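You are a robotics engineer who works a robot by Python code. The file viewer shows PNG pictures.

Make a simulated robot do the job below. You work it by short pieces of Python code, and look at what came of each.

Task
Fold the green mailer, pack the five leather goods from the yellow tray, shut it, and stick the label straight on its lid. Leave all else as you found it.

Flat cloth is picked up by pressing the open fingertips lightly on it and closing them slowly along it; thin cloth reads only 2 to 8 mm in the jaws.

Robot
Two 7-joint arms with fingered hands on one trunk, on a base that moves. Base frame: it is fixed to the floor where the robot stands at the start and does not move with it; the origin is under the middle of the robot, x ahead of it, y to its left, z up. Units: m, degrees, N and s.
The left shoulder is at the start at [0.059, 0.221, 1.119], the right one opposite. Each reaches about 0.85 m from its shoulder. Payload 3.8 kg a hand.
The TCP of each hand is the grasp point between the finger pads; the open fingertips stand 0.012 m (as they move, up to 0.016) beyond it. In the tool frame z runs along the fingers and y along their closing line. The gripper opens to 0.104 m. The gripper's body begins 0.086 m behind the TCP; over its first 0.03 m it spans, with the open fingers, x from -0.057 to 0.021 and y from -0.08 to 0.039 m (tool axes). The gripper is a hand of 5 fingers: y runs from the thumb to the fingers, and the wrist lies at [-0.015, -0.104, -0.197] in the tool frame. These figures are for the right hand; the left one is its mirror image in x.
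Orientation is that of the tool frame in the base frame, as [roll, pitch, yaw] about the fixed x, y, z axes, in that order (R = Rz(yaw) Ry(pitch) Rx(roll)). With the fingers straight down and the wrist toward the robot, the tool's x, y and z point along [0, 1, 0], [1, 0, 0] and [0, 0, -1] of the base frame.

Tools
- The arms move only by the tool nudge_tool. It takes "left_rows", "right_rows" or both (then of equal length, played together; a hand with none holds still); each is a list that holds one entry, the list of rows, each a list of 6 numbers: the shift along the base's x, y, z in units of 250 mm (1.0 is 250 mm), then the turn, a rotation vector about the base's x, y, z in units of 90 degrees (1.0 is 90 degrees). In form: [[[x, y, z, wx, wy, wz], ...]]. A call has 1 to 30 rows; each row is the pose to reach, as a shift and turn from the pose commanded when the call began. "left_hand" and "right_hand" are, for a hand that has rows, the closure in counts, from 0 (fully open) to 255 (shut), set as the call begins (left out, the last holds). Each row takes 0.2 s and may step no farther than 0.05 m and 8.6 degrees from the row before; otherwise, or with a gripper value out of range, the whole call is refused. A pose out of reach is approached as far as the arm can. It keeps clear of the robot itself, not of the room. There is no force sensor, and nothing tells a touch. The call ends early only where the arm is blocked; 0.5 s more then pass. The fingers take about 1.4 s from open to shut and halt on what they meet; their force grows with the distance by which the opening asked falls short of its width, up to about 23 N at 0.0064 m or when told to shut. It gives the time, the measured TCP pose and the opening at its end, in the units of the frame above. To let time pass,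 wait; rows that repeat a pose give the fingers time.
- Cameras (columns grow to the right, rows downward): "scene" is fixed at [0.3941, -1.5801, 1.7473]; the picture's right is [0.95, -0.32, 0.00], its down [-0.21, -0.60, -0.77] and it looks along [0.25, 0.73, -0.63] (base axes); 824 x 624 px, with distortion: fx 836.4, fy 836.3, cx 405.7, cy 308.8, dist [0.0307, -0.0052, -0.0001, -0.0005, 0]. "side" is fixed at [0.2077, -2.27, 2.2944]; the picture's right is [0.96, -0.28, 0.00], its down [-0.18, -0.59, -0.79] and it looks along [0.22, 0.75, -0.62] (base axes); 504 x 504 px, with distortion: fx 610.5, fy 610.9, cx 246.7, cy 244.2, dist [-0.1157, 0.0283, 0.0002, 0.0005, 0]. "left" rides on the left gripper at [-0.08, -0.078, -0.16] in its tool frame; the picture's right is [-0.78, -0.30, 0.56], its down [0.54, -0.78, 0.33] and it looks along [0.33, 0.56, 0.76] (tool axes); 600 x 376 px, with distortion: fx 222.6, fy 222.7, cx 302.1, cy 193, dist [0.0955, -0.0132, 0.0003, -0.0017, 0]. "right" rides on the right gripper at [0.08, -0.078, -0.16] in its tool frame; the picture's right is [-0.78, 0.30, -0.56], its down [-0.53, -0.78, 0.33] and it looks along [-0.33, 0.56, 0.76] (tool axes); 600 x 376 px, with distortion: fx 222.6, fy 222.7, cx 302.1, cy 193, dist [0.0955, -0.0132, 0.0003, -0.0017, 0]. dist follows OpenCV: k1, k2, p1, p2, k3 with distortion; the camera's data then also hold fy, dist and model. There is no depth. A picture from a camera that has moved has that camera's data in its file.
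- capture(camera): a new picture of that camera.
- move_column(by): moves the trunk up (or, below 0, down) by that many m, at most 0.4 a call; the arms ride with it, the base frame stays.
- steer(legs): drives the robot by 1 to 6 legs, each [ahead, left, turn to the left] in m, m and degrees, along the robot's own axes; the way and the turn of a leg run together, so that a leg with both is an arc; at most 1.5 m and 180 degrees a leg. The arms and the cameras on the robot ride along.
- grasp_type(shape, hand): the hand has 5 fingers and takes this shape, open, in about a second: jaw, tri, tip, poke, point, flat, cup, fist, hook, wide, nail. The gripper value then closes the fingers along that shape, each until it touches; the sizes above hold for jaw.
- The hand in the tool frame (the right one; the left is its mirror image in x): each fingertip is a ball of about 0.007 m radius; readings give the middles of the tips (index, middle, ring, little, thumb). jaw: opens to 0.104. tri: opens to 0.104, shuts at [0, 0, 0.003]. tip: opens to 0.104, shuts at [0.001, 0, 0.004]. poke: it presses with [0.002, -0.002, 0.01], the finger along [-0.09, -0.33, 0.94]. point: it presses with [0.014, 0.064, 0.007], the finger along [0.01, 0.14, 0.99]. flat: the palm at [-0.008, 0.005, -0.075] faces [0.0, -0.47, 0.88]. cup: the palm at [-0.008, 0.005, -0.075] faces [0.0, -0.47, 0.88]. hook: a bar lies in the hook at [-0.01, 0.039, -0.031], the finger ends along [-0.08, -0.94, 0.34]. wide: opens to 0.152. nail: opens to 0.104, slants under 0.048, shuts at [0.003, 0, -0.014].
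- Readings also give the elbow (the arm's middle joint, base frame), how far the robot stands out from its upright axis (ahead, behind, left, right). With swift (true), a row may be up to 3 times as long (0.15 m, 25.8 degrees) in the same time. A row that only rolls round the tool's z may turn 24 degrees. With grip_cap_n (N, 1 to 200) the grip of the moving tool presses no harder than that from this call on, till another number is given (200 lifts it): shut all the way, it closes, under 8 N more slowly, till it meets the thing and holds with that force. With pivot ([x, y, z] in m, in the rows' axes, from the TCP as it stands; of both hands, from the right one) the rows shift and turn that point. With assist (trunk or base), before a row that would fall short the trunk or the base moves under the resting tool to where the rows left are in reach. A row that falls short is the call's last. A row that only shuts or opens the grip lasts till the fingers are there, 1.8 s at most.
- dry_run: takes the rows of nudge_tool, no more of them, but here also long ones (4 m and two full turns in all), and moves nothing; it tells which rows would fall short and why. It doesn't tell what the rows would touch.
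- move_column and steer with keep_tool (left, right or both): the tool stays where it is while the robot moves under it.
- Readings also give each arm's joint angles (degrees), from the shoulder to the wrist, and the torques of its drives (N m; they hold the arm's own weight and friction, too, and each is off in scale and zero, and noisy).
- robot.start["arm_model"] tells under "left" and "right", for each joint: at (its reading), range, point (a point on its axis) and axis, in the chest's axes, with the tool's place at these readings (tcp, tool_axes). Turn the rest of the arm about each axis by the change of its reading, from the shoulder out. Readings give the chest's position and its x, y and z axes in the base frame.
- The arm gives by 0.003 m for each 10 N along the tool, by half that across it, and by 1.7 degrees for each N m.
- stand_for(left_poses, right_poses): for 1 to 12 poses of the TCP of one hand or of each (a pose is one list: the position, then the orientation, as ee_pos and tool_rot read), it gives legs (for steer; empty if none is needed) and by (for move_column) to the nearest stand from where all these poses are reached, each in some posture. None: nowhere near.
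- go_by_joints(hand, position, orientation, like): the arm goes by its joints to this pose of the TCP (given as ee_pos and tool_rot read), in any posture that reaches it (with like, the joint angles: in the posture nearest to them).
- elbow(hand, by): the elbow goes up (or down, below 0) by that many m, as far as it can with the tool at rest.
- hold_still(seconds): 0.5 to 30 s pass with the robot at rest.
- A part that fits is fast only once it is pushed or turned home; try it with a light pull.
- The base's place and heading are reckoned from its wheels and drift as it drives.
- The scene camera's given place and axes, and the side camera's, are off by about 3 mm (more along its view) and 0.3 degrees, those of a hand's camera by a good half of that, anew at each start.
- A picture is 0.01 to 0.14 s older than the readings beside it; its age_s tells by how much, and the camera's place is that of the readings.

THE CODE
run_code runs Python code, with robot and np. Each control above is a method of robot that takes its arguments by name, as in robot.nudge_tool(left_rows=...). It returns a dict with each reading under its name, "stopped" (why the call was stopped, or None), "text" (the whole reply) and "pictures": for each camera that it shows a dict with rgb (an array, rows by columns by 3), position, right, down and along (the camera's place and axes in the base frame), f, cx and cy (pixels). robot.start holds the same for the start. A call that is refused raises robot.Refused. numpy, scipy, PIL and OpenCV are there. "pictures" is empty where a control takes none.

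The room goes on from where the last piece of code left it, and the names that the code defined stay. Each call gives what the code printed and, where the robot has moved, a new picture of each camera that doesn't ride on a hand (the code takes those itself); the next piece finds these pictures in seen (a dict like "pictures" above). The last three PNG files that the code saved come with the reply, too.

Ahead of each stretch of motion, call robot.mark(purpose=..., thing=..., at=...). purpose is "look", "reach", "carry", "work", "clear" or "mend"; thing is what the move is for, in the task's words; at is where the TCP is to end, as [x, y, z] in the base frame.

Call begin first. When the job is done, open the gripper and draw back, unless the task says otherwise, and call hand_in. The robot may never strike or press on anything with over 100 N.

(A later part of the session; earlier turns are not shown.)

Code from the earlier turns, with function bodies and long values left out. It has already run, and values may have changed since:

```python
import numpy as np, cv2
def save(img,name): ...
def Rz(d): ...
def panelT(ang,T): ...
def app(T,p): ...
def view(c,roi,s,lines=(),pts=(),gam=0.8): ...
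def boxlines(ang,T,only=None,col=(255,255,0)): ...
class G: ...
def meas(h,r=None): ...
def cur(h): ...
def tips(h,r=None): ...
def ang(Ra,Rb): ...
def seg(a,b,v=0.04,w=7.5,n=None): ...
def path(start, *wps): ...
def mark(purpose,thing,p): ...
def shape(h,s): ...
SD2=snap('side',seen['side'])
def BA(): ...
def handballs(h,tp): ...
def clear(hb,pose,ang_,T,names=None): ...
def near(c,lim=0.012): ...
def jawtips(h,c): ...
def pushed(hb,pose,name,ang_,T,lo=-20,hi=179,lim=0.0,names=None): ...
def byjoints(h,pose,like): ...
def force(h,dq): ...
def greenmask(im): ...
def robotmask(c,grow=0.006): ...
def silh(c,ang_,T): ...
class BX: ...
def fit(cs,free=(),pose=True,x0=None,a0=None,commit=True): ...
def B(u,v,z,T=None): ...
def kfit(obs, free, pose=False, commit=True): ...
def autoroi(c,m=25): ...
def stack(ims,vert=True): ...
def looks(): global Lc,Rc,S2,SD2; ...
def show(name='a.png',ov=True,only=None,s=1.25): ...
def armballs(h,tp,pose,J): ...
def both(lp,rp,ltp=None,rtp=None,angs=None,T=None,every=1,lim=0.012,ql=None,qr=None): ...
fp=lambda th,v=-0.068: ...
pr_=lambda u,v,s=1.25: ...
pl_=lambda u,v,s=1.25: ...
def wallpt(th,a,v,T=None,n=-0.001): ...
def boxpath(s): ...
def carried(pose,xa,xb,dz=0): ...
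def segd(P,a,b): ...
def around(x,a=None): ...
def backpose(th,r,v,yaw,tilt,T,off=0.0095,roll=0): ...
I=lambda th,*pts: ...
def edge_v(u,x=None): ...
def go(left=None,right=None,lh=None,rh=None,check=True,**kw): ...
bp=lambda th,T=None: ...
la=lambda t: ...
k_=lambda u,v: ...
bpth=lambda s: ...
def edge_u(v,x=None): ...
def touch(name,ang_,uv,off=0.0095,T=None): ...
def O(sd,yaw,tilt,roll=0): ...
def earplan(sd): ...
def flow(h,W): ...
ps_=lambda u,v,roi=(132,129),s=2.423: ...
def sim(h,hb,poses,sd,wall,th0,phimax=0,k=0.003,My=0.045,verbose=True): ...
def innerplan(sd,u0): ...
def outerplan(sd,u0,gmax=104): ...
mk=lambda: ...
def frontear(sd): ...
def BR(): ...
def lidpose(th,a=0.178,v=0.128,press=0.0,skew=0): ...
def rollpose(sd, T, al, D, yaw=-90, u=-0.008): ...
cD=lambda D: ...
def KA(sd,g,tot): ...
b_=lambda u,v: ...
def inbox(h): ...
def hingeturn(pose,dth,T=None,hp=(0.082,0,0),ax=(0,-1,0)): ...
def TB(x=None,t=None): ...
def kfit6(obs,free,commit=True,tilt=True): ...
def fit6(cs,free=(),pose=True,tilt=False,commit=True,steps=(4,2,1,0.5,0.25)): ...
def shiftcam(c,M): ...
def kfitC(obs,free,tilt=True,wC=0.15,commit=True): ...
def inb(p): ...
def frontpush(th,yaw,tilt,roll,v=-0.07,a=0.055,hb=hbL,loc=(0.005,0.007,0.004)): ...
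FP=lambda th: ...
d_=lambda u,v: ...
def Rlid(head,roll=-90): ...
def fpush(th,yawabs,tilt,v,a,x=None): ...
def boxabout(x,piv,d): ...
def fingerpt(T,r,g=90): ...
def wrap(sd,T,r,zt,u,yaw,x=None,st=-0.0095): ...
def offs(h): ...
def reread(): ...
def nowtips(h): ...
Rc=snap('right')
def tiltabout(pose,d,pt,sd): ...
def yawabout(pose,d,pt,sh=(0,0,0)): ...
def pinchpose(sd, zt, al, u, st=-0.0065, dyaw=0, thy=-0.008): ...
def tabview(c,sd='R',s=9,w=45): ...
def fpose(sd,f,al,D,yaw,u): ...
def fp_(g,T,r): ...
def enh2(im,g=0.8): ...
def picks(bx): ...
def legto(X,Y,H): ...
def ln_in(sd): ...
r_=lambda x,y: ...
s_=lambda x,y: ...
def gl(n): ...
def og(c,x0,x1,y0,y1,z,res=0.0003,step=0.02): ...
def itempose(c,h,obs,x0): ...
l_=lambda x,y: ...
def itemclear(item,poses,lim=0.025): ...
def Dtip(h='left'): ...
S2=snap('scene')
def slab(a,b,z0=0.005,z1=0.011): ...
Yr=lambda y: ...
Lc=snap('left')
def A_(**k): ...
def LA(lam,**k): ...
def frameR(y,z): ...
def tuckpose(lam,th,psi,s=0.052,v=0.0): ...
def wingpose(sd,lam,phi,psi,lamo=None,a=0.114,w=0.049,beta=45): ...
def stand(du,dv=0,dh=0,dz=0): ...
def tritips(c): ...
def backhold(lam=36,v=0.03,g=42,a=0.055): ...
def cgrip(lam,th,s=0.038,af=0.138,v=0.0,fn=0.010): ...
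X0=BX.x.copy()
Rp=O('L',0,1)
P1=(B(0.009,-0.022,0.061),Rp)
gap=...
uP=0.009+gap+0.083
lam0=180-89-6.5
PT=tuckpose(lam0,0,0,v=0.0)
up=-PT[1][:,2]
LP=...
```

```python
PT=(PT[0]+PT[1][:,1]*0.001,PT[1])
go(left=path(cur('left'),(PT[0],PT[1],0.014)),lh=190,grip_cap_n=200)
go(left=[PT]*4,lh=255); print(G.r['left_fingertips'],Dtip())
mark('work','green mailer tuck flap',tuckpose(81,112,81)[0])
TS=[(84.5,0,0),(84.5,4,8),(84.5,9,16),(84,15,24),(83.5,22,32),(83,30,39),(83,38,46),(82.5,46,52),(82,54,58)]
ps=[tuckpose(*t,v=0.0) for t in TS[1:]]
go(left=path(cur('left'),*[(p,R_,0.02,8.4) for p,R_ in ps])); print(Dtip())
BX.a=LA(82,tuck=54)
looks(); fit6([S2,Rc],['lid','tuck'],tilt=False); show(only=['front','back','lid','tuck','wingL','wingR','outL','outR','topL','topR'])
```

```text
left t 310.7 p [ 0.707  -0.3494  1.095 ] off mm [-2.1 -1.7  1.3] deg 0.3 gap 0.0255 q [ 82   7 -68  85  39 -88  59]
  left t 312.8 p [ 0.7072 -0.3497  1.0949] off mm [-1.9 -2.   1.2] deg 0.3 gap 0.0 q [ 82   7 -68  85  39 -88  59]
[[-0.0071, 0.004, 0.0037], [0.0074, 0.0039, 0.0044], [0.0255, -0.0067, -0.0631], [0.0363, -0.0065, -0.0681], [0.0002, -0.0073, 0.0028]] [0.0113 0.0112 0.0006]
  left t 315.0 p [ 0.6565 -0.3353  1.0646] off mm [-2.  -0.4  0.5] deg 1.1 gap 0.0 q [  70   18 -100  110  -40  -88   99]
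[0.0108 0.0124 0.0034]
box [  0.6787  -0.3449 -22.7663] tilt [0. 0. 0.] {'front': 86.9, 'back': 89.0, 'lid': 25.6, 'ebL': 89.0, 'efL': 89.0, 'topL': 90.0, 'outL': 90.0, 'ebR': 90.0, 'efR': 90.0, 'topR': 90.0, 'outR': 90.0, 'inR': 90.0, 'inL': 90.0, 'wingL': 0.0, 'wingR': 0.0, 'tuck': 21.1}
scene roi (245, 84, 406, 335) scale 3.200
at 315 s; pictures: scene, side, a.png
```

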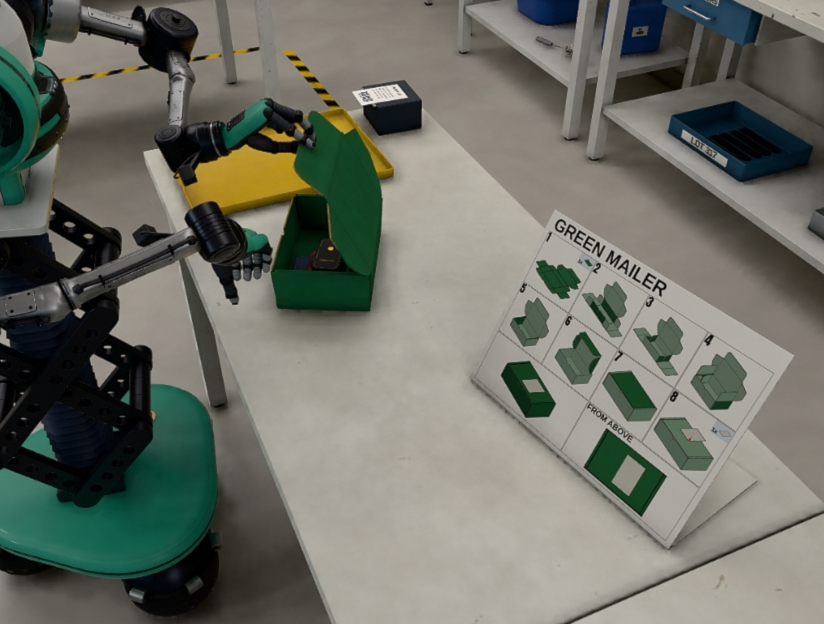

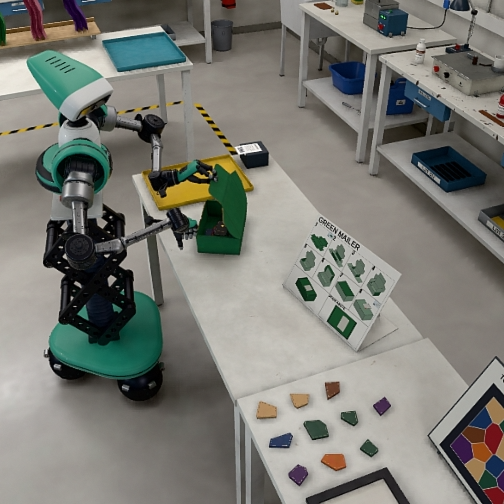

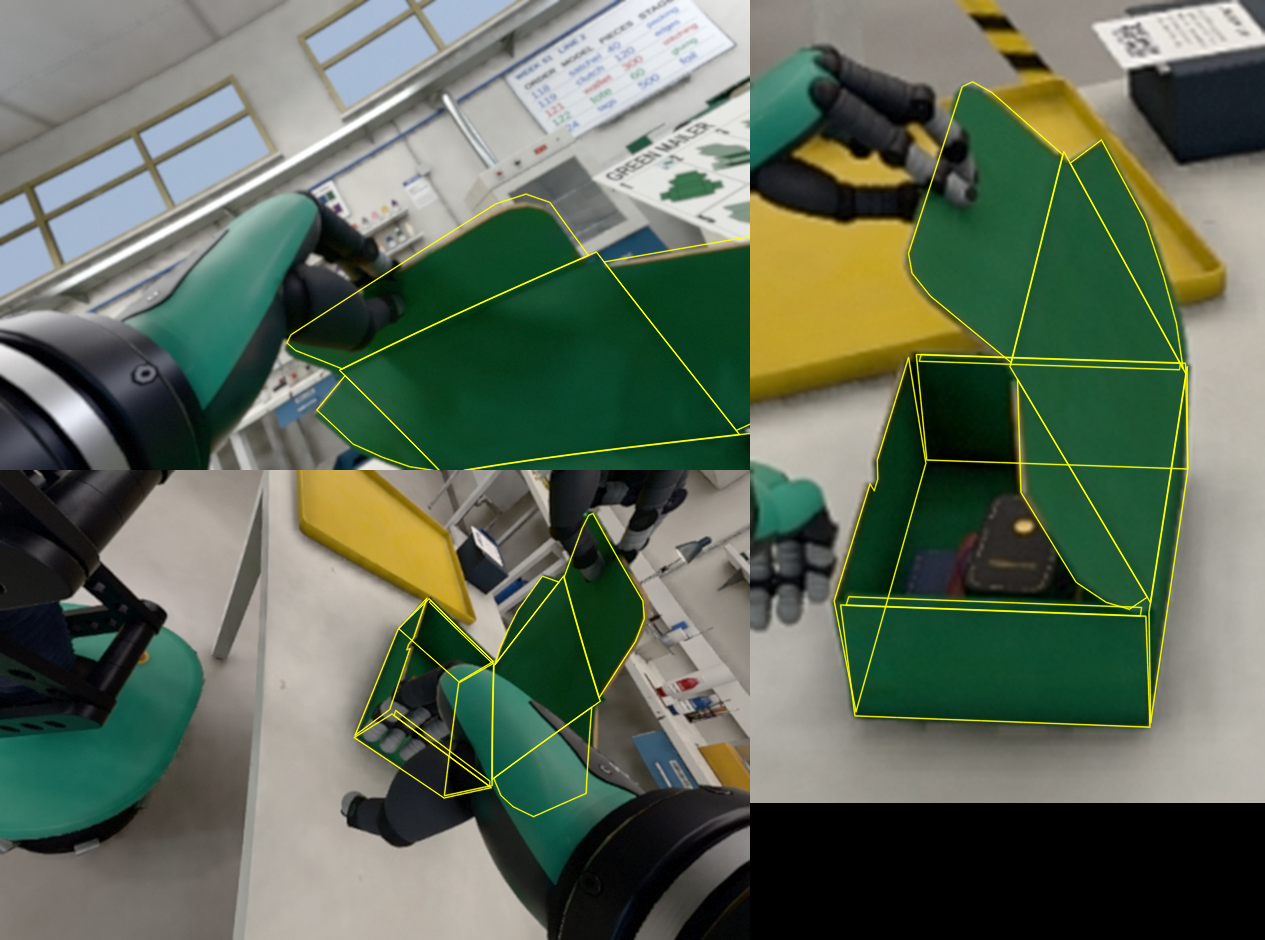

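```python
fit6([S2,Rc,Lc],['lid','tuck'],tilt=False,steps=(2,1,0.5,0.25))
Ti=np.linalg.inv(panelT(BX.a,TB())['tuck']); print('tips on tuck',np.round(app(Ti,tips('left'))[[0,1,4]]-[0.319,0,0],4))
def rt(c): return tritips(c)*[-1,1,1]
Rw=O('R',-90,4); uw=-0.047
RP=path(cur('right'),(B(-0.065,-0.16,0.115),O('R',-85,4),0.04),(B(uw-0.003,-0.124,0.102),Rw,0.03),(B(uw,-0.1225,0.075),Rw,0.02),(B(uw,-0.1225,0.048),Rw,0.014))
Q=both(None,RP,rtp=lambda i:rt(min(175,37*(i+1))),lim=0.03)
print(near(clear(handballs('right',rt(0)),cur('right'),BX.a,TB()),0.06))
```

```text
box [  0.6792  -0.342  -22.1718] tilt [0. 0. 0.] {'front': 86.9, 'back': 89.0, 'lid': 25.9, 'ebL': 89.0, 'efL': 89.0, 'topL': 90.0, 'outL': 90.0, 'ebR': 90.0, 'efR': 90.0, 'topR': 90.0, 'outR': 90.0, 'inR': 90.0, 'inL': 90.0, 'wingL': 0.0, 'wingR': 0.0, 'tuck': 22.6}
tips on tuck [[ 0.0518 -0.0146 -0.0077]
 [ 0.0545  0.0083 -0.0069]
 [ 0.051  -0.0029  0.0043]]
0   L[tuck:th3 -5] R[]
1   L[tuck:th3 -5] R[topR:mid3 28]
2   L[tuck:th3 -5] R[wingR:palm 17 lid:palm 23 topR:mid3 25 inR:mid3 26 tuck:palm 27 front:idx3 29]
3   L[tuck:th3 -5] R[wingR:palm 15 lid:palm 17 outR:th3 18 topR:th3 20 inR:mid3 20 efR:th3 23 front:idx3 24 tuck:palm 27]
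4   L[tuck:th3 -5] R[outR:th3 9 inR:idx3 11 topR:th3 13 efR:th3 13 wingR:palm 19 front:idx3 22 lid:palm 23]
5   L[tuck:th3 -5] R[outR:th3 9 inR:idx3 11 topR:ring1 12 efR:th3 13 front:idx2 21 wingR:palm 24 lid:palm 29]
6   L[tuck:th3 -5] R[topR:ring2 4 inR:ring2 4 outR:th3 9 efR:th3 13 front:idx1 20 wingR:wrist 25]
end q [ 50  19 -82 109 -54 -76  87] [ 22  48 -28  99  83 -66 -55]
outR:mid3 56 topR:mid3 57 front:mid3 58 efR:mid3 58
at 315 s; pictures: none, as the robot has not moved
```

```python
Rw=O('R',-90,2); uw=-0.049; PW=B(uw,-0.122,0.056)
mark('reach','green mailer right wall',PW)
shape('right','tri')
RP=path(cur('right'),(B(-0.07,-0.16,0.113),O('R',-85,4),0.035),(B(uw-0.003,-0.124,0.102),Rw,0.022),(B(uw,-0.122,0.078),Rw,0.016),(PW,Rw,0.012))
go(right=RP,rh=165)
looks(); show(only=['front','back','lid','tuck','wingL','wingR','outL','outR','topL','topR']); print(np.round(inb(tips('right')),4))
```

```text
right tri None [[0.0084, 0.0587, 0.0029], [-0.0081, 0.0592, 0.0043], [-0.0245, -0.0066, -0.0531], [-0.0365, -0.0086, -0.058], [-0.0007, -0.0585, 0.002]]
  right t 318.0 p [ 0.5853 -0.4359  0.8562] off mm [-2.5  0.5 -1.8] deg 0.2 gap 0.036 q [ 20  46 -24 101  78 -70 -52]
scene roi (246, 84, 405, 334) scale 3.200
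[[-0.0603 -0.0967  0.0502]
 [-0.044  -0.0969  0.0509]
 [-0.0271 -0.1309  0.1088]
 [-0.0158 -0.1325  0.1158]
 [-0.051  -0.1477  0.0497]]
at 318 s; pictures: scene, side, a.png
```

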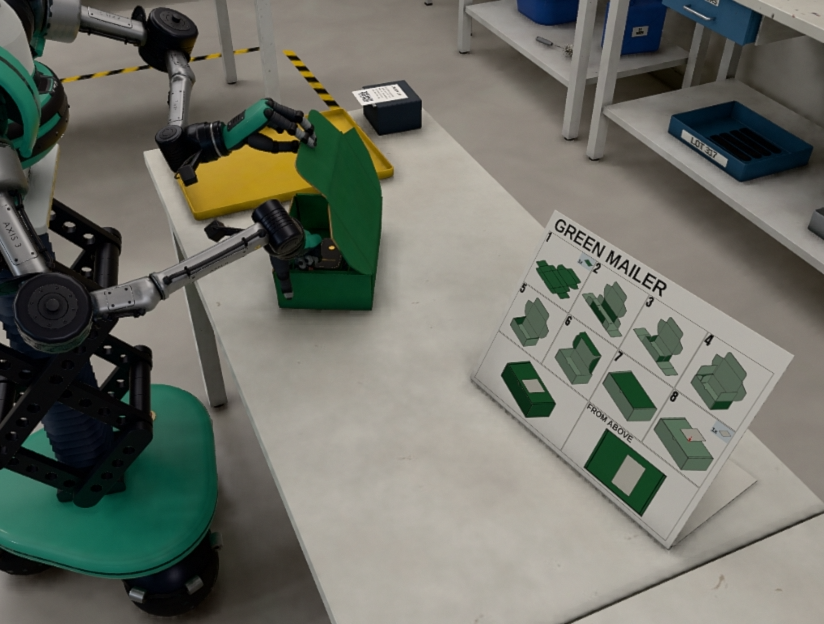

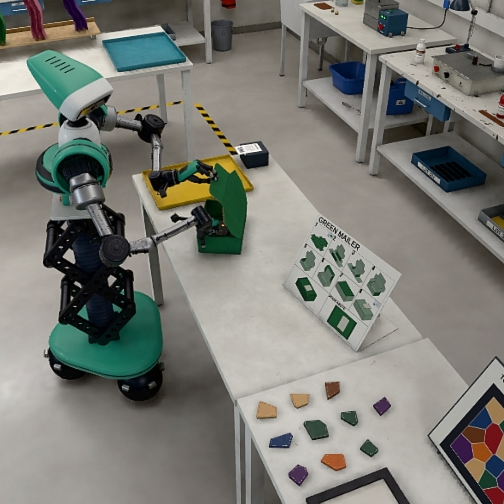

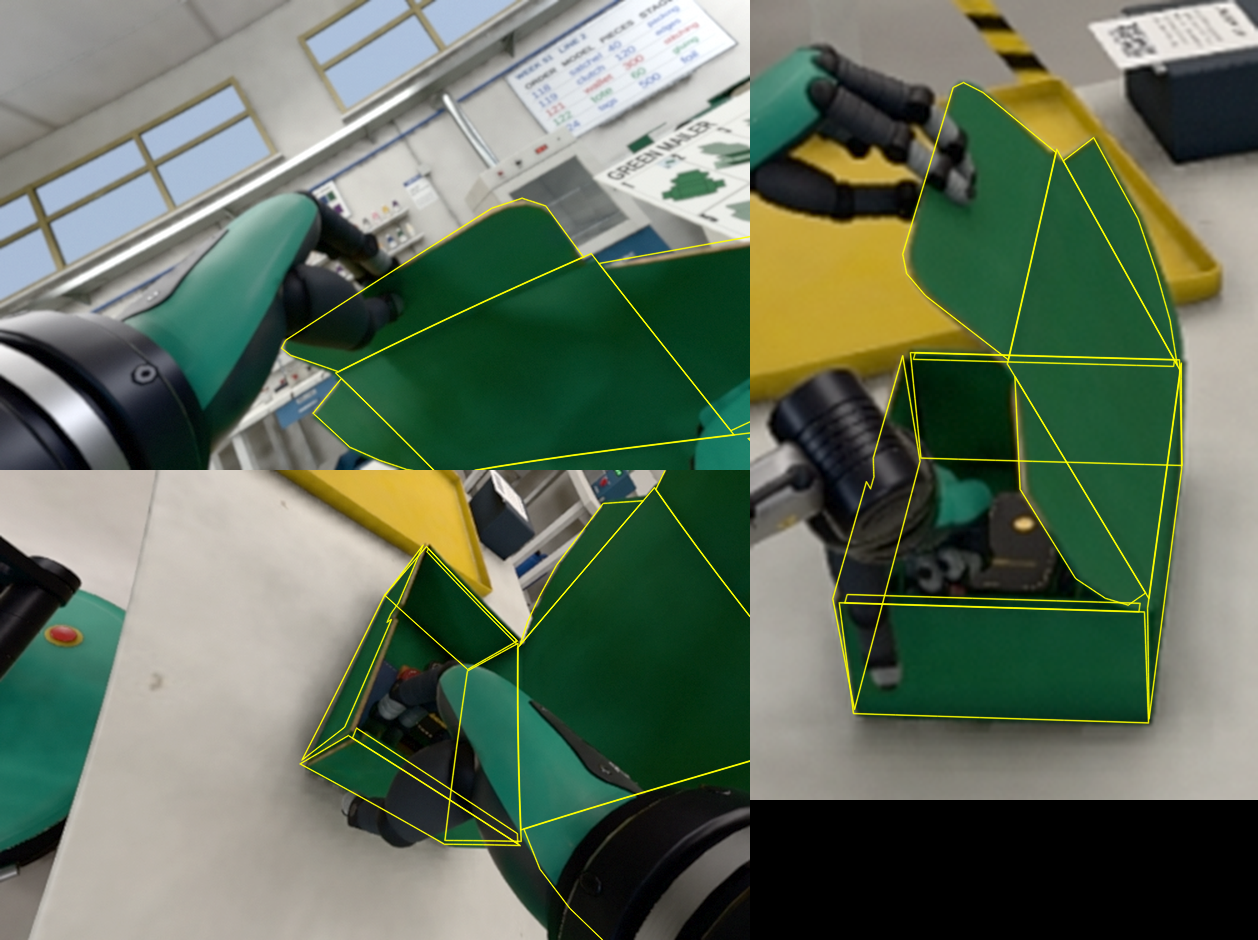

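```python
go(right=[cur('right')]*3,rh=255,grip_cap_n=200); print(G.r['right_fingertips'])
Xa=BX.x.copy(); X1=np.array([0.6464,-0.3317,-14.3])
rel=np.linalg.inv(TB()); pR,RR=cur('right'); pb=app(rel,pR); Rb_=rel[:3,:3]@RR
def carriedR(x): T=TB(x); return app(T,pb),T[:3,:3]@Rb_
RP=[carriedR(Xa+(X1+[0,0,1.0]-Xa)*k/4) for k in range(1,5)]
BX.x=X1.copy()
TS=[(81,55,58),(80.5,57,59),(80,60,61),(80,64,64),(79.5,72,69),(79,80,74),(79,88,78)]
LP=[tuckpose(*t,v=0.0) for t in TS]
Q=both(LP,RP,angs=[LA(t[0],tuck=t[1]) for t in TS],lim=0.012,every=3)
mark('work','green mailer tuck flap',tuckpose(78,112,82)[0])
go(left=LP,right=RP); print(Dtip(),Dtip('right'))
BX.a=LA(79,tuck=88)
looks(); fit6([S2,Rc,Lc],['lid','tuck'],tilt=False); show(only=['front','back','lid','tuck','wingL','wingR','outL','outR','topL','topR'])
Ti=np.linalg.inv(panelT(BX.a,TB())['tuck']); print('tips on tuck',np.round(app(Ti,tips('left'))[[0,1,4]]-[0.319,0,0],4))
```

```text
right t 320.1 p [ 0.5852 -0.4363  0.8561] off mm [-2.6  0.1 -1.9] deg 0.2 gap 0.0063 q [ 20  46 -24 101  78 -70 -53]
[[0.0076, 0.0097, 0.0025], [-0.008, 0.01, 0.0038], [-0.0251, -0.0072, -0.059], [-0.0361, -0.0073, -0.0665], [0.0003, -0.0089, 0.0026]]
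0   L[tuck:idx3 -7] R[outR:th3 -8 efR:th3 -6 inR:th3 0 topR:th2 2]
3   L[tuck:idx3 -7] R[outR:th3 -5 inR:idx3 -4 efR:th3 -1 topR:th2 7]
6   L[tuck:idx3 -7] R[outR:th3 -5 inR:idx3 -4 efR:th3 -1 topR:th2 7]
end q [ 44  15 -89  90 -88 -81 110] [ 24  50 -29 100  86 -72 -61]
  left t 322.0 p [ 0.6389 -0.3332  1.0332] off mm [-5.3 -2.1  4.2] deg 0.6 gap 0.0 q [  63   12 -111   91  -69  -98  113]
  right t 322.0 p [ 0.5693 -0.4383  0.8594] off mm [-1.4  0.8  1.4] deg 0.4 gap 0.0055 q [ 20  47 -24 101  83 -74 -61]
[0.0109 0.0115 0.0015] [0.0215 0.018  0.0025]
box [  0.6747  -0.3494 -25.9757] tilt [0. 0. 0.] {'front': 86.9, 'back': 89.0, 'lid': 25.4, 'ebL': 89.0, 'efL': 89.0, 'topL': 90.0, 'outL': 90.0, 'ebR': 90.0, 'efR': 90.0, 'topR': 90.0, 'outR': 90.0, 'inR': 90.0, 'inL': 90.0, 'wingL': 0.0, 'wingR': 0.0, 'tuck': 59.0}
scene roi (240, 103, 408, 339) scale 3.200
tips on tuck [[ 0.0503 -0.0111 -0.0069]
 [ 0.055   0.0086 -0.0069]
 [ 0.0536 -0.0032  0.0044]]
at 322 s; pictures: scene, side, a.png
```

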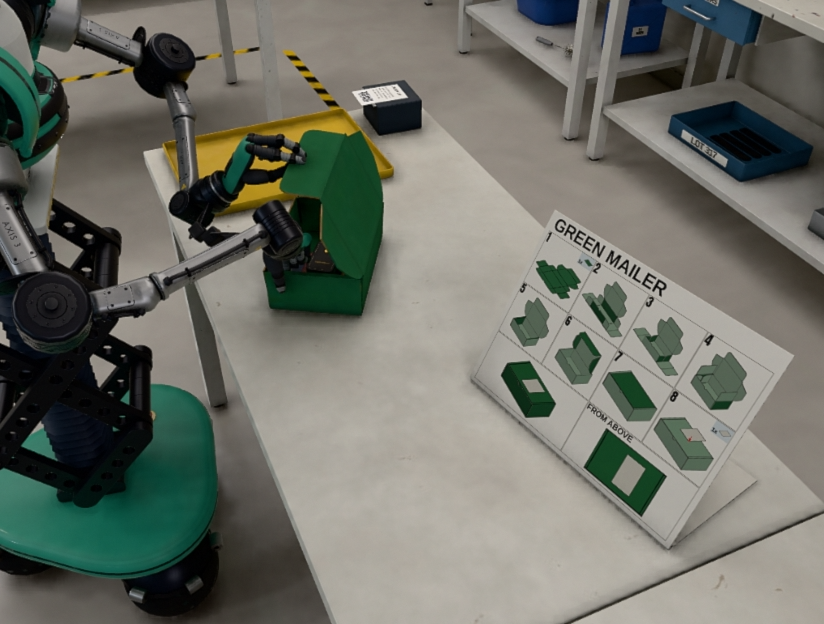

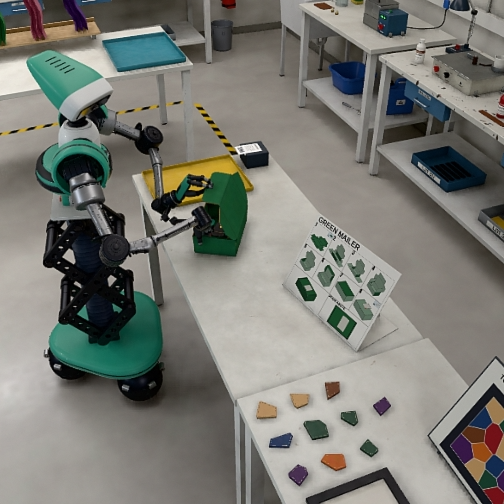

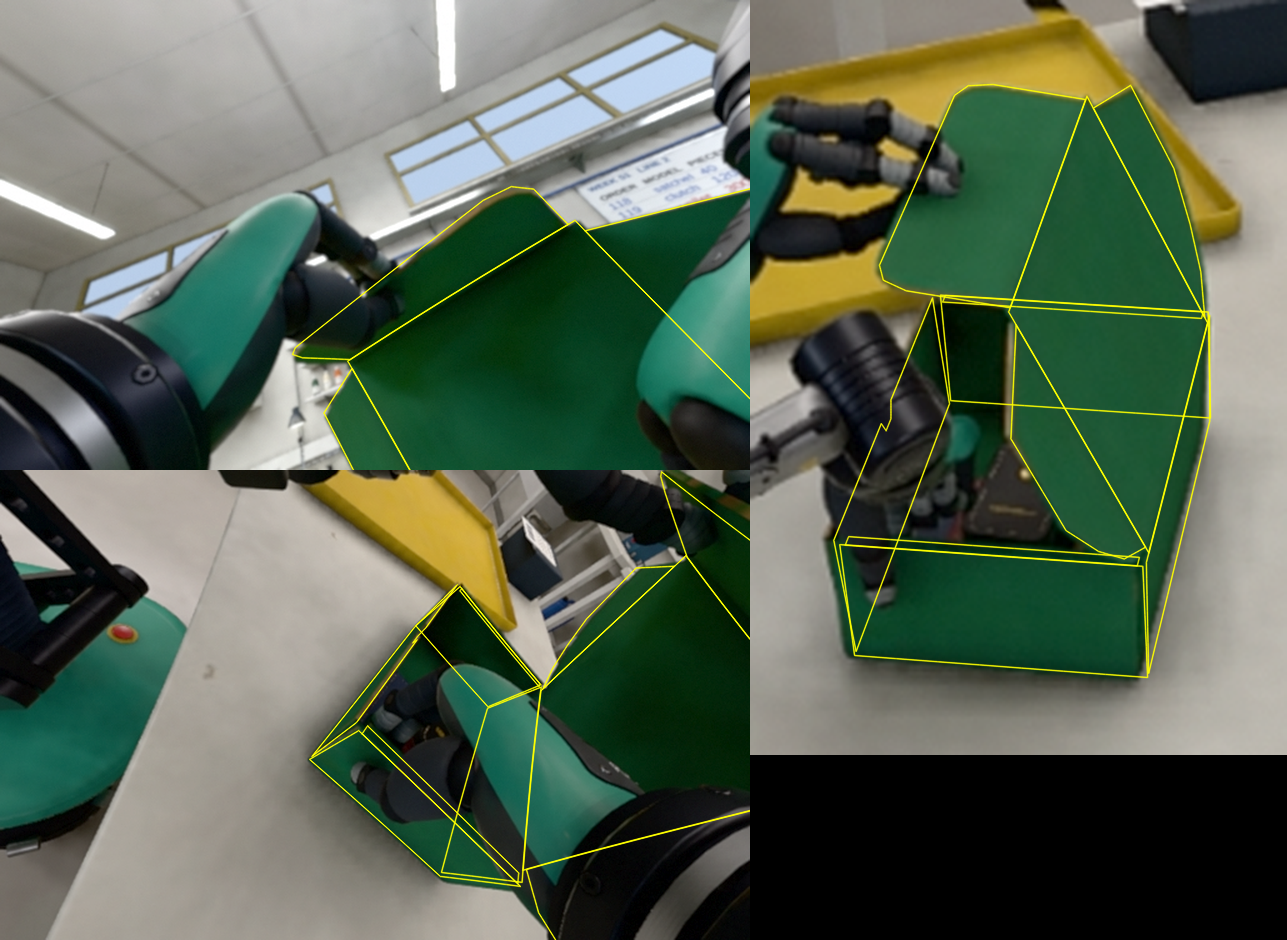

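```python
fit6([S2,Rc,Lc,SD2],['lid','tuck','back'],tilt=True,steps=(2,1,0.5,0.25))
ln=boxlines(BX.a,TB(),['front','back','lid','tuck','wingL','wingR','outL','outR'])
save(stack([view(S2,(255,115,400,325),4.5,ln,gam=0.6),view(S2,(255,115,400,325),4.5,gam=0.6)],False),'a.png')
for r in G.log[-7:]: print(r['t'],r['left_joint torques'],r['right_joint torques'])
```

```text
box [  0.6739  -0.3496 -26.1167] tilt [-0.0011  0.0799  0.039 ] {'front': 86.9, 'back': 88.4, 'lid': 26.4, 'ebL': 89.0, 'efL': 89.0, 'topL': 90.0, 'outL': 90.0, 'ebR': 90.0, 'efR': 90.0, 'topR': 90.0, 'outR': 90.0, 'inR': 90.0, 'inL': 90.0, 'wingL': 0.0, 'wingR': 0.0, 'tuck': 56.7}
309.6 [9.85, 0.54, 5.99, 1.41, -0.94, 0.98, 0.16] [3.75, 9.72, 6.63, 3.27, 0.48, 0.49, -0.04]
310.7 [10.63, -0.71, 6.08, 1.73, -0.77, 0.9, 0.07] [3.69, 9.3, 6.96, 3.46, 0.49, 0.49, 0.0]
312.8 [10.44, 0.1, 6.26, 2.19, -0.91, 0.86, 0.13] [3.57, 9.47, 6.98, 3.52, 0.48, 0.48, 0.0]
315.0 [7.61, -0.52, 5.72, 2.01, -1.37, -0.12, -0.16] [3.59, 10.1, 6.9, 3.64, 0.51, 0.45, -0.01]
318.0 [8.0, -1.17, 5.77, 2.52, -1.58, 0.13, 0.11] [6.99, 6.69, 6.71, 5.27, 0.31, 0.6, 0.04]
320.1 [8.44, -0.09, 5.76, 1.87, -1.75, -0.43, 0.02] [7.58, 6.58, 6.8, 5.18, 0.47, 0.51, 0.03]
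322.0 [6.18, 2.44, 3.98, -0.72, 1.2, -0.88, -0.27] [5.59, 9.97, 5.93, 3.96, 0.19, -1.56, 0.04]
at 322 s; pictures: a.png
```

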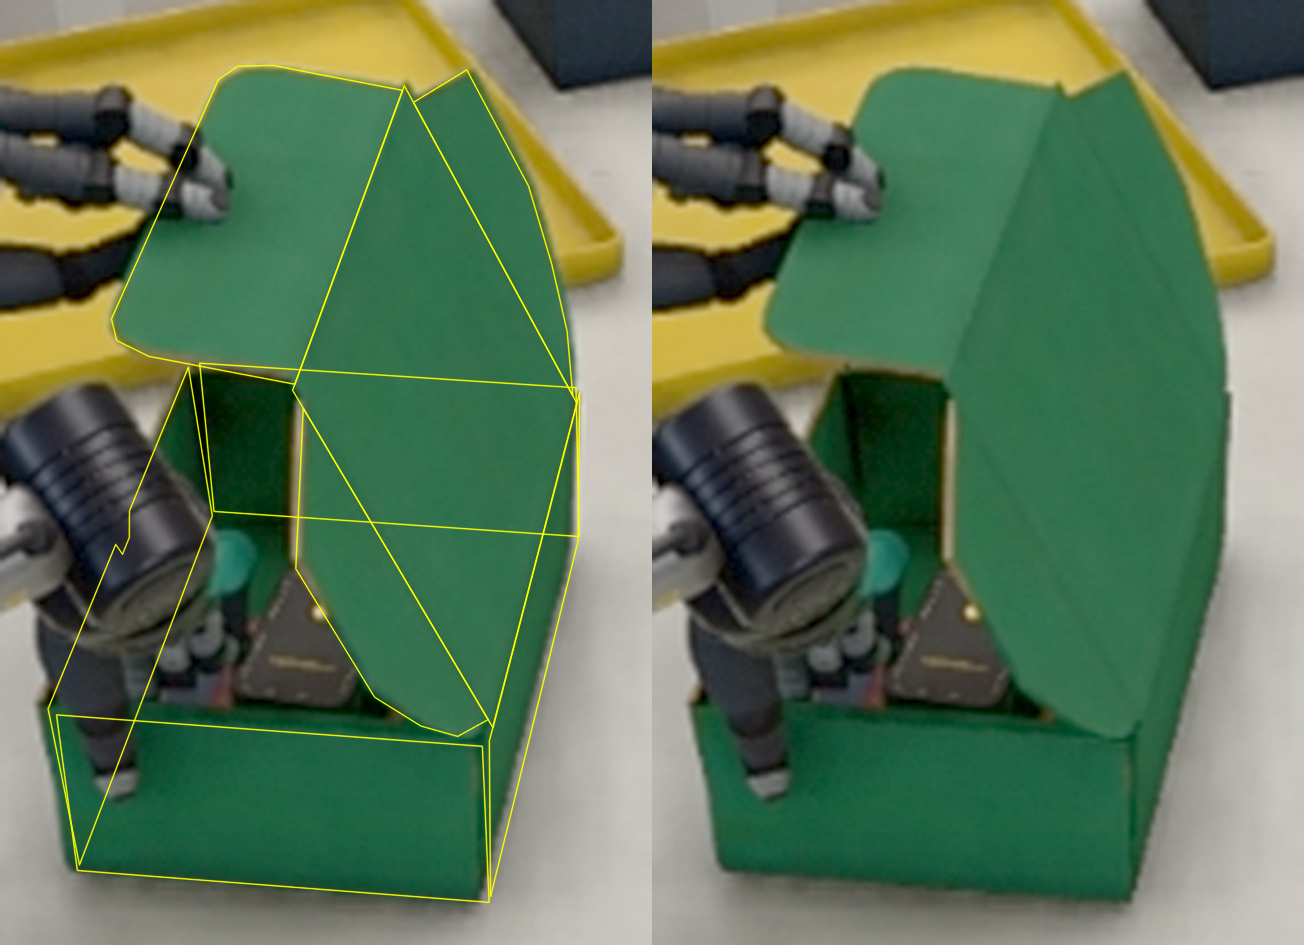

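```python
pin=inb(meas('right')[0]); BX.t=np.zeros(3); BX.x[:2]-=0.004*BR()[:2,0]; BX.a['back']=88.0
Xn=BX.x.copy(); pinw=meas('right')[0]
def boxturn(x,d,pw=pinw): r=Rz(d)[:2,:2]; return np.r_[pw[:2]+r@(x[:2]-pw[:2]),x[2]+d]
LP=[]
for d,t in ((1,(68,54,58)),(2.5,(72,50,54)),(4,(76,47,50)),(6,(80,45,47)),(8,(84,44,44)),(9,(88,44,42))):
    BX.x=boxturn(Xn,d); p_,R_=tuckpose(*t,v=-0.001); LP.append((p_,Rz(-15.5-BX.x[2])@R_))
print(np.round([ang(a[1],b[1]) for a,b in zip([cur('left')]+LP,LP)],1), np.round([np.linalg.norm(a[0]-b[0]) for a,b in zip([cur('left')]+LP,LP)],3))
LP=path(cur('left'),*[(p,R_,0.02,8.0) for p,R_ in LP])
pR,RR=cur('right'); RP=seg((pR,RR),(pR,Rz(3)@RR),n=len(LP))
go(left=LP,right=RP); print(Dtip(),Dtip('right'),G.r['left_joint torques'],G.r['right_joint torques'])
BX.a=LA(88,tuck=44)
looks(); fit6([S2,Rc,Lc],['lid','tuck'],tilt=False); show(only=['front','back','lid','tuck','wingL','wingR','outL','outR','topL','topR'])
Ti=np.linalg.inv(panelT(BX.a,TB())['tuck']); print('tips on tuck',np.round(app(Ti,tips('left'))[[0,1,4]]-[0.319,0,0],4))
```

```text
[9.1 8.  8.  7.  7.  6. ] [0.013 0.015 0.014 0.012 0.011 0.012]
  left t 323.7 p [ 0.6871 -0.3513  1.0803] off mm [-5.7 -5.5  2.1] deg 0.7 gap 0.0 q [ 73  18 -86 109  -9 -80  84]
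  right t 323.7 p [ 0.571  -0.4383  0.8623] off mm [0.3 0.8 4.3] deg 0.7 gap 0.0056 q [ 22  46 -25  99  84 -76 -63]
[0.0108 0.0115 0.0029] [0.0215 0.018  0.0025] [8.05, 6.2, 5.91, -2.24, -1.22, -3.25, -0.26] [3.18, 9.27, 3.43, 1.43, -0.73, -2.05, -0.12]
box [  0.6726  -0.3507 -24.6365] tilt [0. 0. 0.] {'front': 86.9, 'back': 88.0, 'lid': 13.0, 'ebL': 89.0, 'efL': 89.0, 'topL': 90.0, 'outL': 90.0, 'ebR': 90.0, 'efR': 90.0, 'topR': 90.0, 'outR': 90.0, 'inR': 90.0, 'inL': 90.0, 'wingL': 0.0, 'wingR': 0.0, 'tuck': 33.9}
scene roi (240, 80, 406, 339) scale 3.200
tips on tuck [[ 0.056  -0.0009 -0.0058]
 [ 0.0573  0.015  -0.0047]
 [ 0.0565  0.0039  0.0056]]
at 324 s; pictures: scene, side, a.png
```

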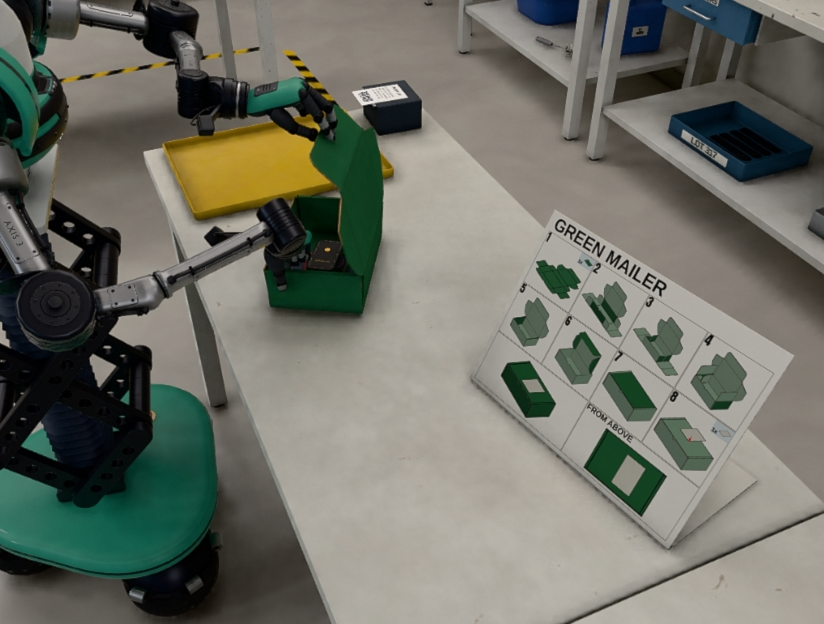

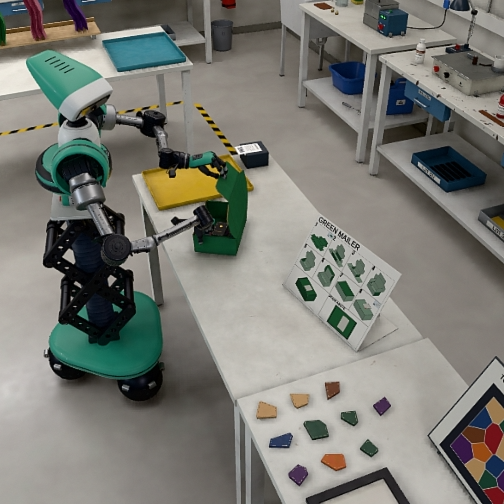

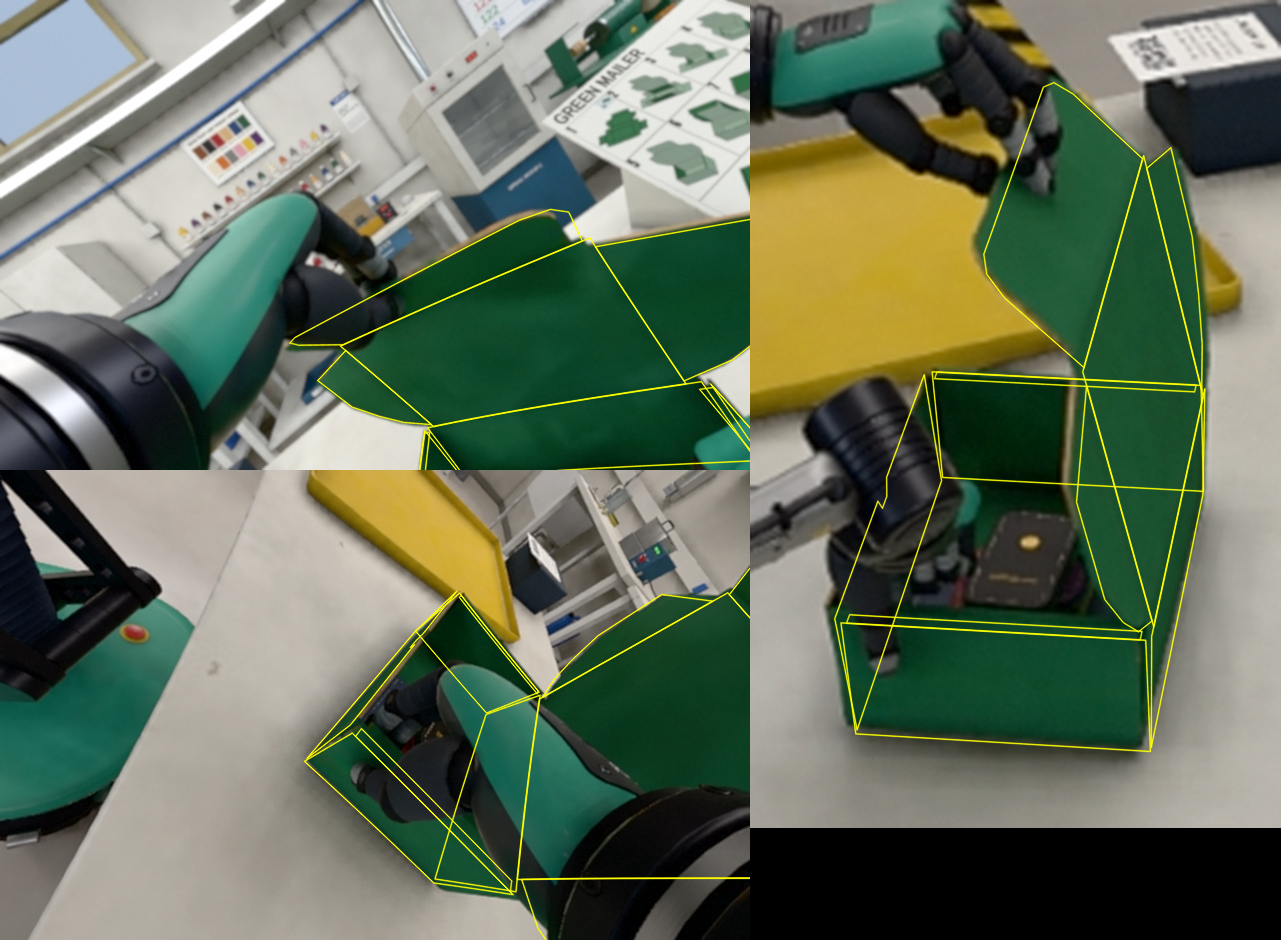

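```python
fit6([S2,Rc,Lc],['lid','tuck','back'],tilt=True,steps=(2,1,0.5,0.25))
tp=tips('left'); pc=(tp[0]+tp[1])/4+tp[4]/2; print('pinch in box',inb(pc),'right',inb(meas('right')[0]))
Ti=np.linalg.inv(panelT(BX.a,TB())['tuck']); pt=app(Ti,pc); print(pt-[0.319,0,0])
Xt=BX.t.copy(); BX.t=np.zeros(3); print('pinch in level box',inb(pc))
```

```text
box [  0.6714  -0.3507 -25.3288] tilt [ 0.002  -0.6384 -0.0331] {'front': 86.9, 'back': 88.0, 'lid': 13.7, 'ebL': 89.0, 'efL': 89.0, 'topL': 90.0, 'outL': 90.0, 'ebR': 90.0, 'efR': 90.0, 'topR': 90.0, 'outR': 90.0, 'inR': 90.0, 'inL': 90.0, 'wingL': 0.0, 'wingR': 0.0, 'tuck': 32.5}
pinch in box [0.0153 0.0032 0.272 ] right [-0.0533 -0.1228  0.0569]
[ 0.0534  0.0032 -0.0001]
pinch in level box [0.0151 0.0062 0.274 ]
at 324 s; pictures: none, as the robot has not moved
```

```python
OFL=np.array([0.002,0.001,-0.001])
def tk(t,yaw=None):
    p_,R_=tuckpose(*t,s=0.054,v=0.003); return p_+OFL,(R_ if yaw is None else Rz(yaw-BX.x[2])@R_)
TS=[(82,36,36),(86,42,37),(90,50,41),(92,60,48),(92,70,55),(92,80,62)]
LP=[tk(t,y) for t,y in zip(TS,(-19,-22,-24,None,None,None))]
print(np.round([ang(a[1],b[1]) for a,b in zip([cur('left')]+LP,LP)],1), np.round([np.linalg.norm(a[0]-b[0]) for a,b in zip([cur('left')]+LP,LP)],3))
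pR,RR=cur('right'); Rt=(meas('right')[0]*[1,1,0]+[0.002,0,0.8555],Rz(-8)@RR); RP=seg((pR,RR),Rt,n=3)
Q=both(LP+[tk(t) for t in [(92,100,77),(91,116,90)]],RP,angs=[LA(t[0],tuck=t[1]) for t in TS+[(92,100,77),(91,116,90)]],lim=0.004,every=7)
go(left=LP,right=RP); print(Dtip(),Dtip('right'),G.r['left_joint torques'],G.r['right_joint torques'])
BX.a=LA(92,tuck=76)
looks(); fit6([S2,Rc,Lc],['lid','tuck'],tilt=False); show(only=['front','back','lid','tuck','wingL','wingR','outL','outR','topL','topR'])
Ti=np.linalg.inv(panelT(BX.a,TB())['tuck']); print('tips on tuck',np.round(app(Ti,tips('left'))[[0,1,4]]-[0.319,0,0],4))
```

```text
[3.5 4.2 2.  5.2 7.  7. ] [0.011 0.01  0.009 0.006 0.01  0.01 ]
0   L[tuck:mid3 -5] R[outR:th3 -6 efR:th3 -2 inR:mid3 -2]
7 hh 35 cam/palm  L[tuck:idx3 -7] R[outR:th3 -7 efR:th3 -3 inR:mid3 -1]
end q [ 50  12 -89  75 -90 -71 130] [ 22  51 -29 102  84 -68 -56]
  left t 325.3 p [ 0.7011 -0.3645  1.0589] off mm [-4.8 -2.7  7. ] deg 0.5 gap 0.0 q [ 66  21 -90 103 -38 -64  98]
  right t 325.3 p [ 0.5701 -0.439   0.8552] off mm [-2.9 -0.7 -0.3] deg 0.3 gap 0.0053 q [ 18  47 -23 102  81 -71 -57]
[0.0113 0.0114 0.0035] [0.0195 0.0183 0.0023] [5.82, 3.02, 3.66, -1.1, 0.52, -1.29, -0.1] [6.28, 7.6, 6.04, 4.36, 0.2, -0.22, 0.0]
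box [  0.6723  -0.3506 -25.427 ] tilt [0. 0. 0.] {'front': 86.9, 'back': 88.0, 'lid': 2.5, 'ebL': 89.0, 'efL': 89.0, 'topL': 90.0, 'outL': 90.0, 'ebR': 90.0, 'efR': 90.0, 'topR': 90.0, 'outR': 90.0, 'inR': 90.0, 'inL': 90.0, 'wingL': 0.0, 'wingR': 0.0, 'tuck': 73.2}
scene roi (239, 94, 410, 339) scale 3.200
tips on tuck [[ 0.0504 -0.0103 -0.0064]
 [ 0.0512  0.0092 -0.0067]
 [ 0.0537 -0.0033  0.0044]]
at 325 s; pictures: scene, side, a.png
```

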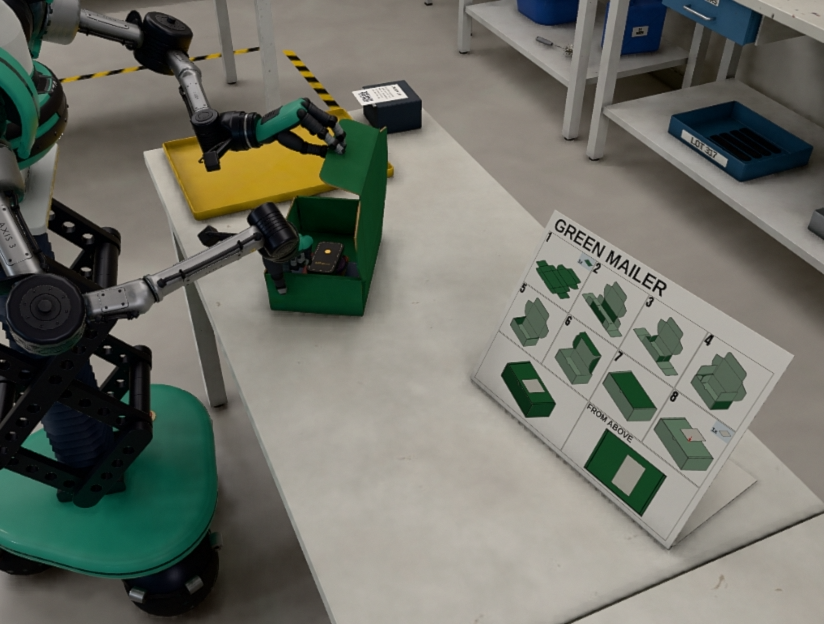

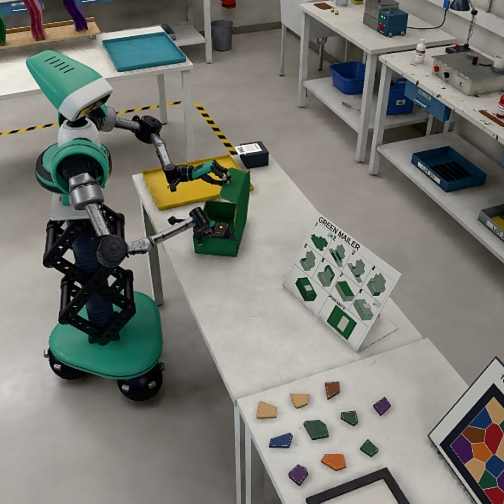

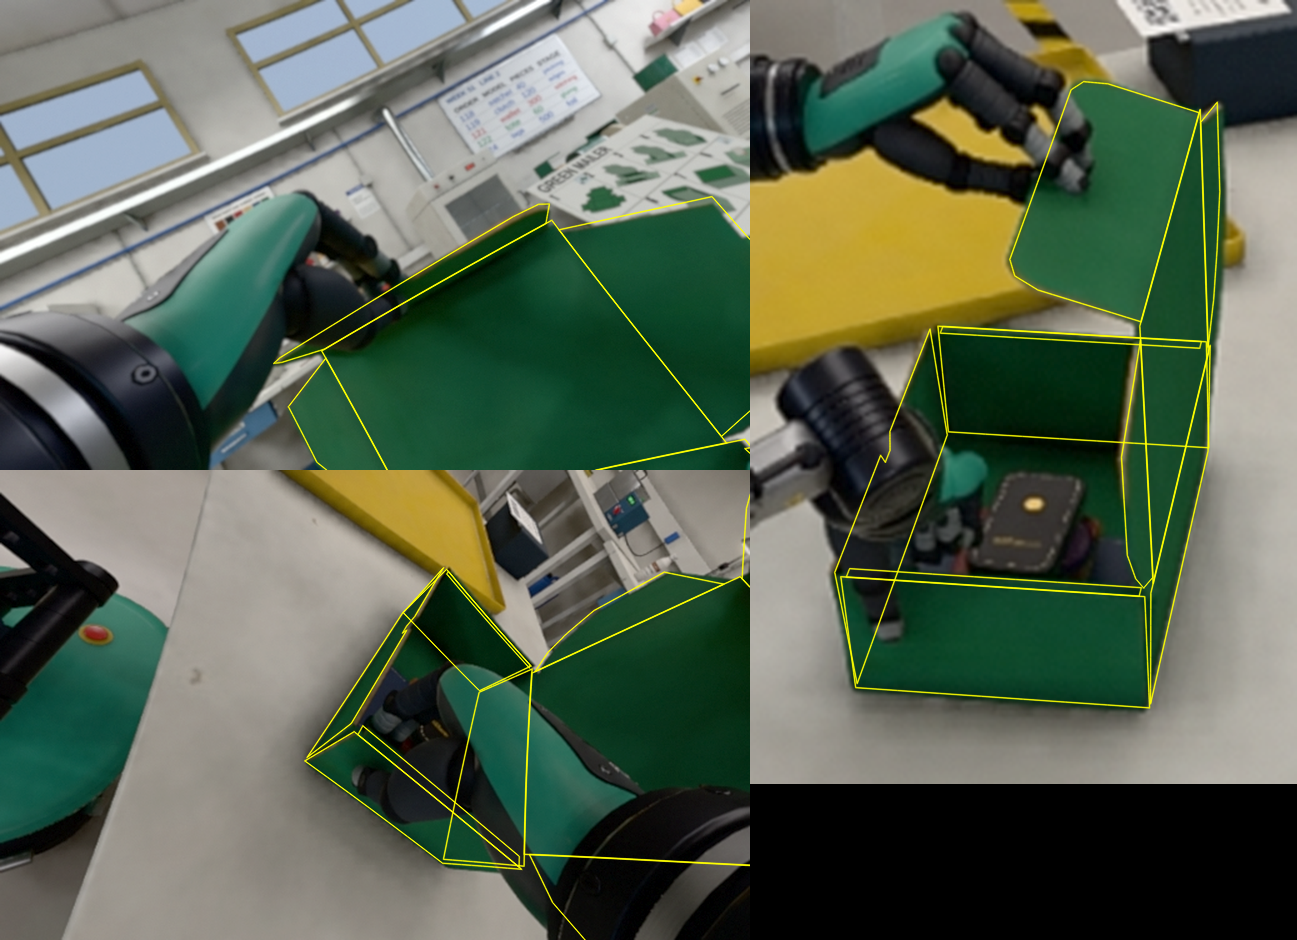

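```python
TS=[(93,89,69),(93,98,76),(93,107,82),(92.5,116,87),(92,125,91)]
LP=[tk(t) for t in TS]
Q=both(LP,None,angs=[LA(t[0],tuck=t[1]-6) for t in TS],lim=0.012,every=4)
go(left=LP); print(Dtip(),G.r['left_joint torques'],G.r['right_joint torques'])
BX.a=LA(91,tuck=116)
looks(); fit6([S2,Rc,Lc],['lid','tuck'],tilt=False); show(only=['front','back','lid','tuck','wingL','wingR','outL','outR','topL','topR'])
Ti=np.linalg.inv(panelT(BX.a,TB())['tuck']); print('tips on tuck',np.round(app(Ti,tips('left'))[[0,1,4]]-[0.319,0,0],4))
```

```text
0   L[tuck:idx3 -8] R[outR:th3 -7 efR:th3 -3 inR:idx3 -2 topR:th2 5]
4 hh 30 cam/idx1  L[tuck:idx3 -8] R[outR:th3 -7 efR:th3 -3 inR:idx3 -2 topR:th2 5]
end q [ 50  10 -89  71 -90 -71 132] [ 21  49 -27 101  83 -69 -56]
  left t 326.7 p [ 0.7077 -0.3694  1.0177] off mm [-4.6 -5.   8.4] deg 1.3 gap 0.0 q [ 57   9 -99  72 -82 -78 133]
[0.0135 0.0131 0.0037] [3.74, 3.17, 0.99, -1.5, 2.41, 1.5, -0.25] [6.0, 7.46, 6.1, 4.18, 0.32, -0.35, -0.03]
box [  0.6713  -0.351  -24.6249] tilt [0. 0. 0.] {'front': 86.9, 'back': 88.0, 'lid': -2.3, 'ebL': 89.0, 'efL': 89.0, 'topL': 90.0, 'outL': 90.0, 'ebR': 90.0, 'efR': 90.0, 'topR': 90.0, 'outR': 90.0, 'inR': 90.0, 'inL': 90.0, 'wingL': 0.0, 'wingR': 0.0, 'tuck': 119.2}
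scene roi (240, 100, 413, 339) scale 3.200
tips on tuck [[ 0.0545 -0.0118 -0.0075]
 [ 0.0549  0.0071 -0.0071]
 [ 0.0613 -0.003   0.0043]]
at 327 s; pictures: scene, side, a.png
```

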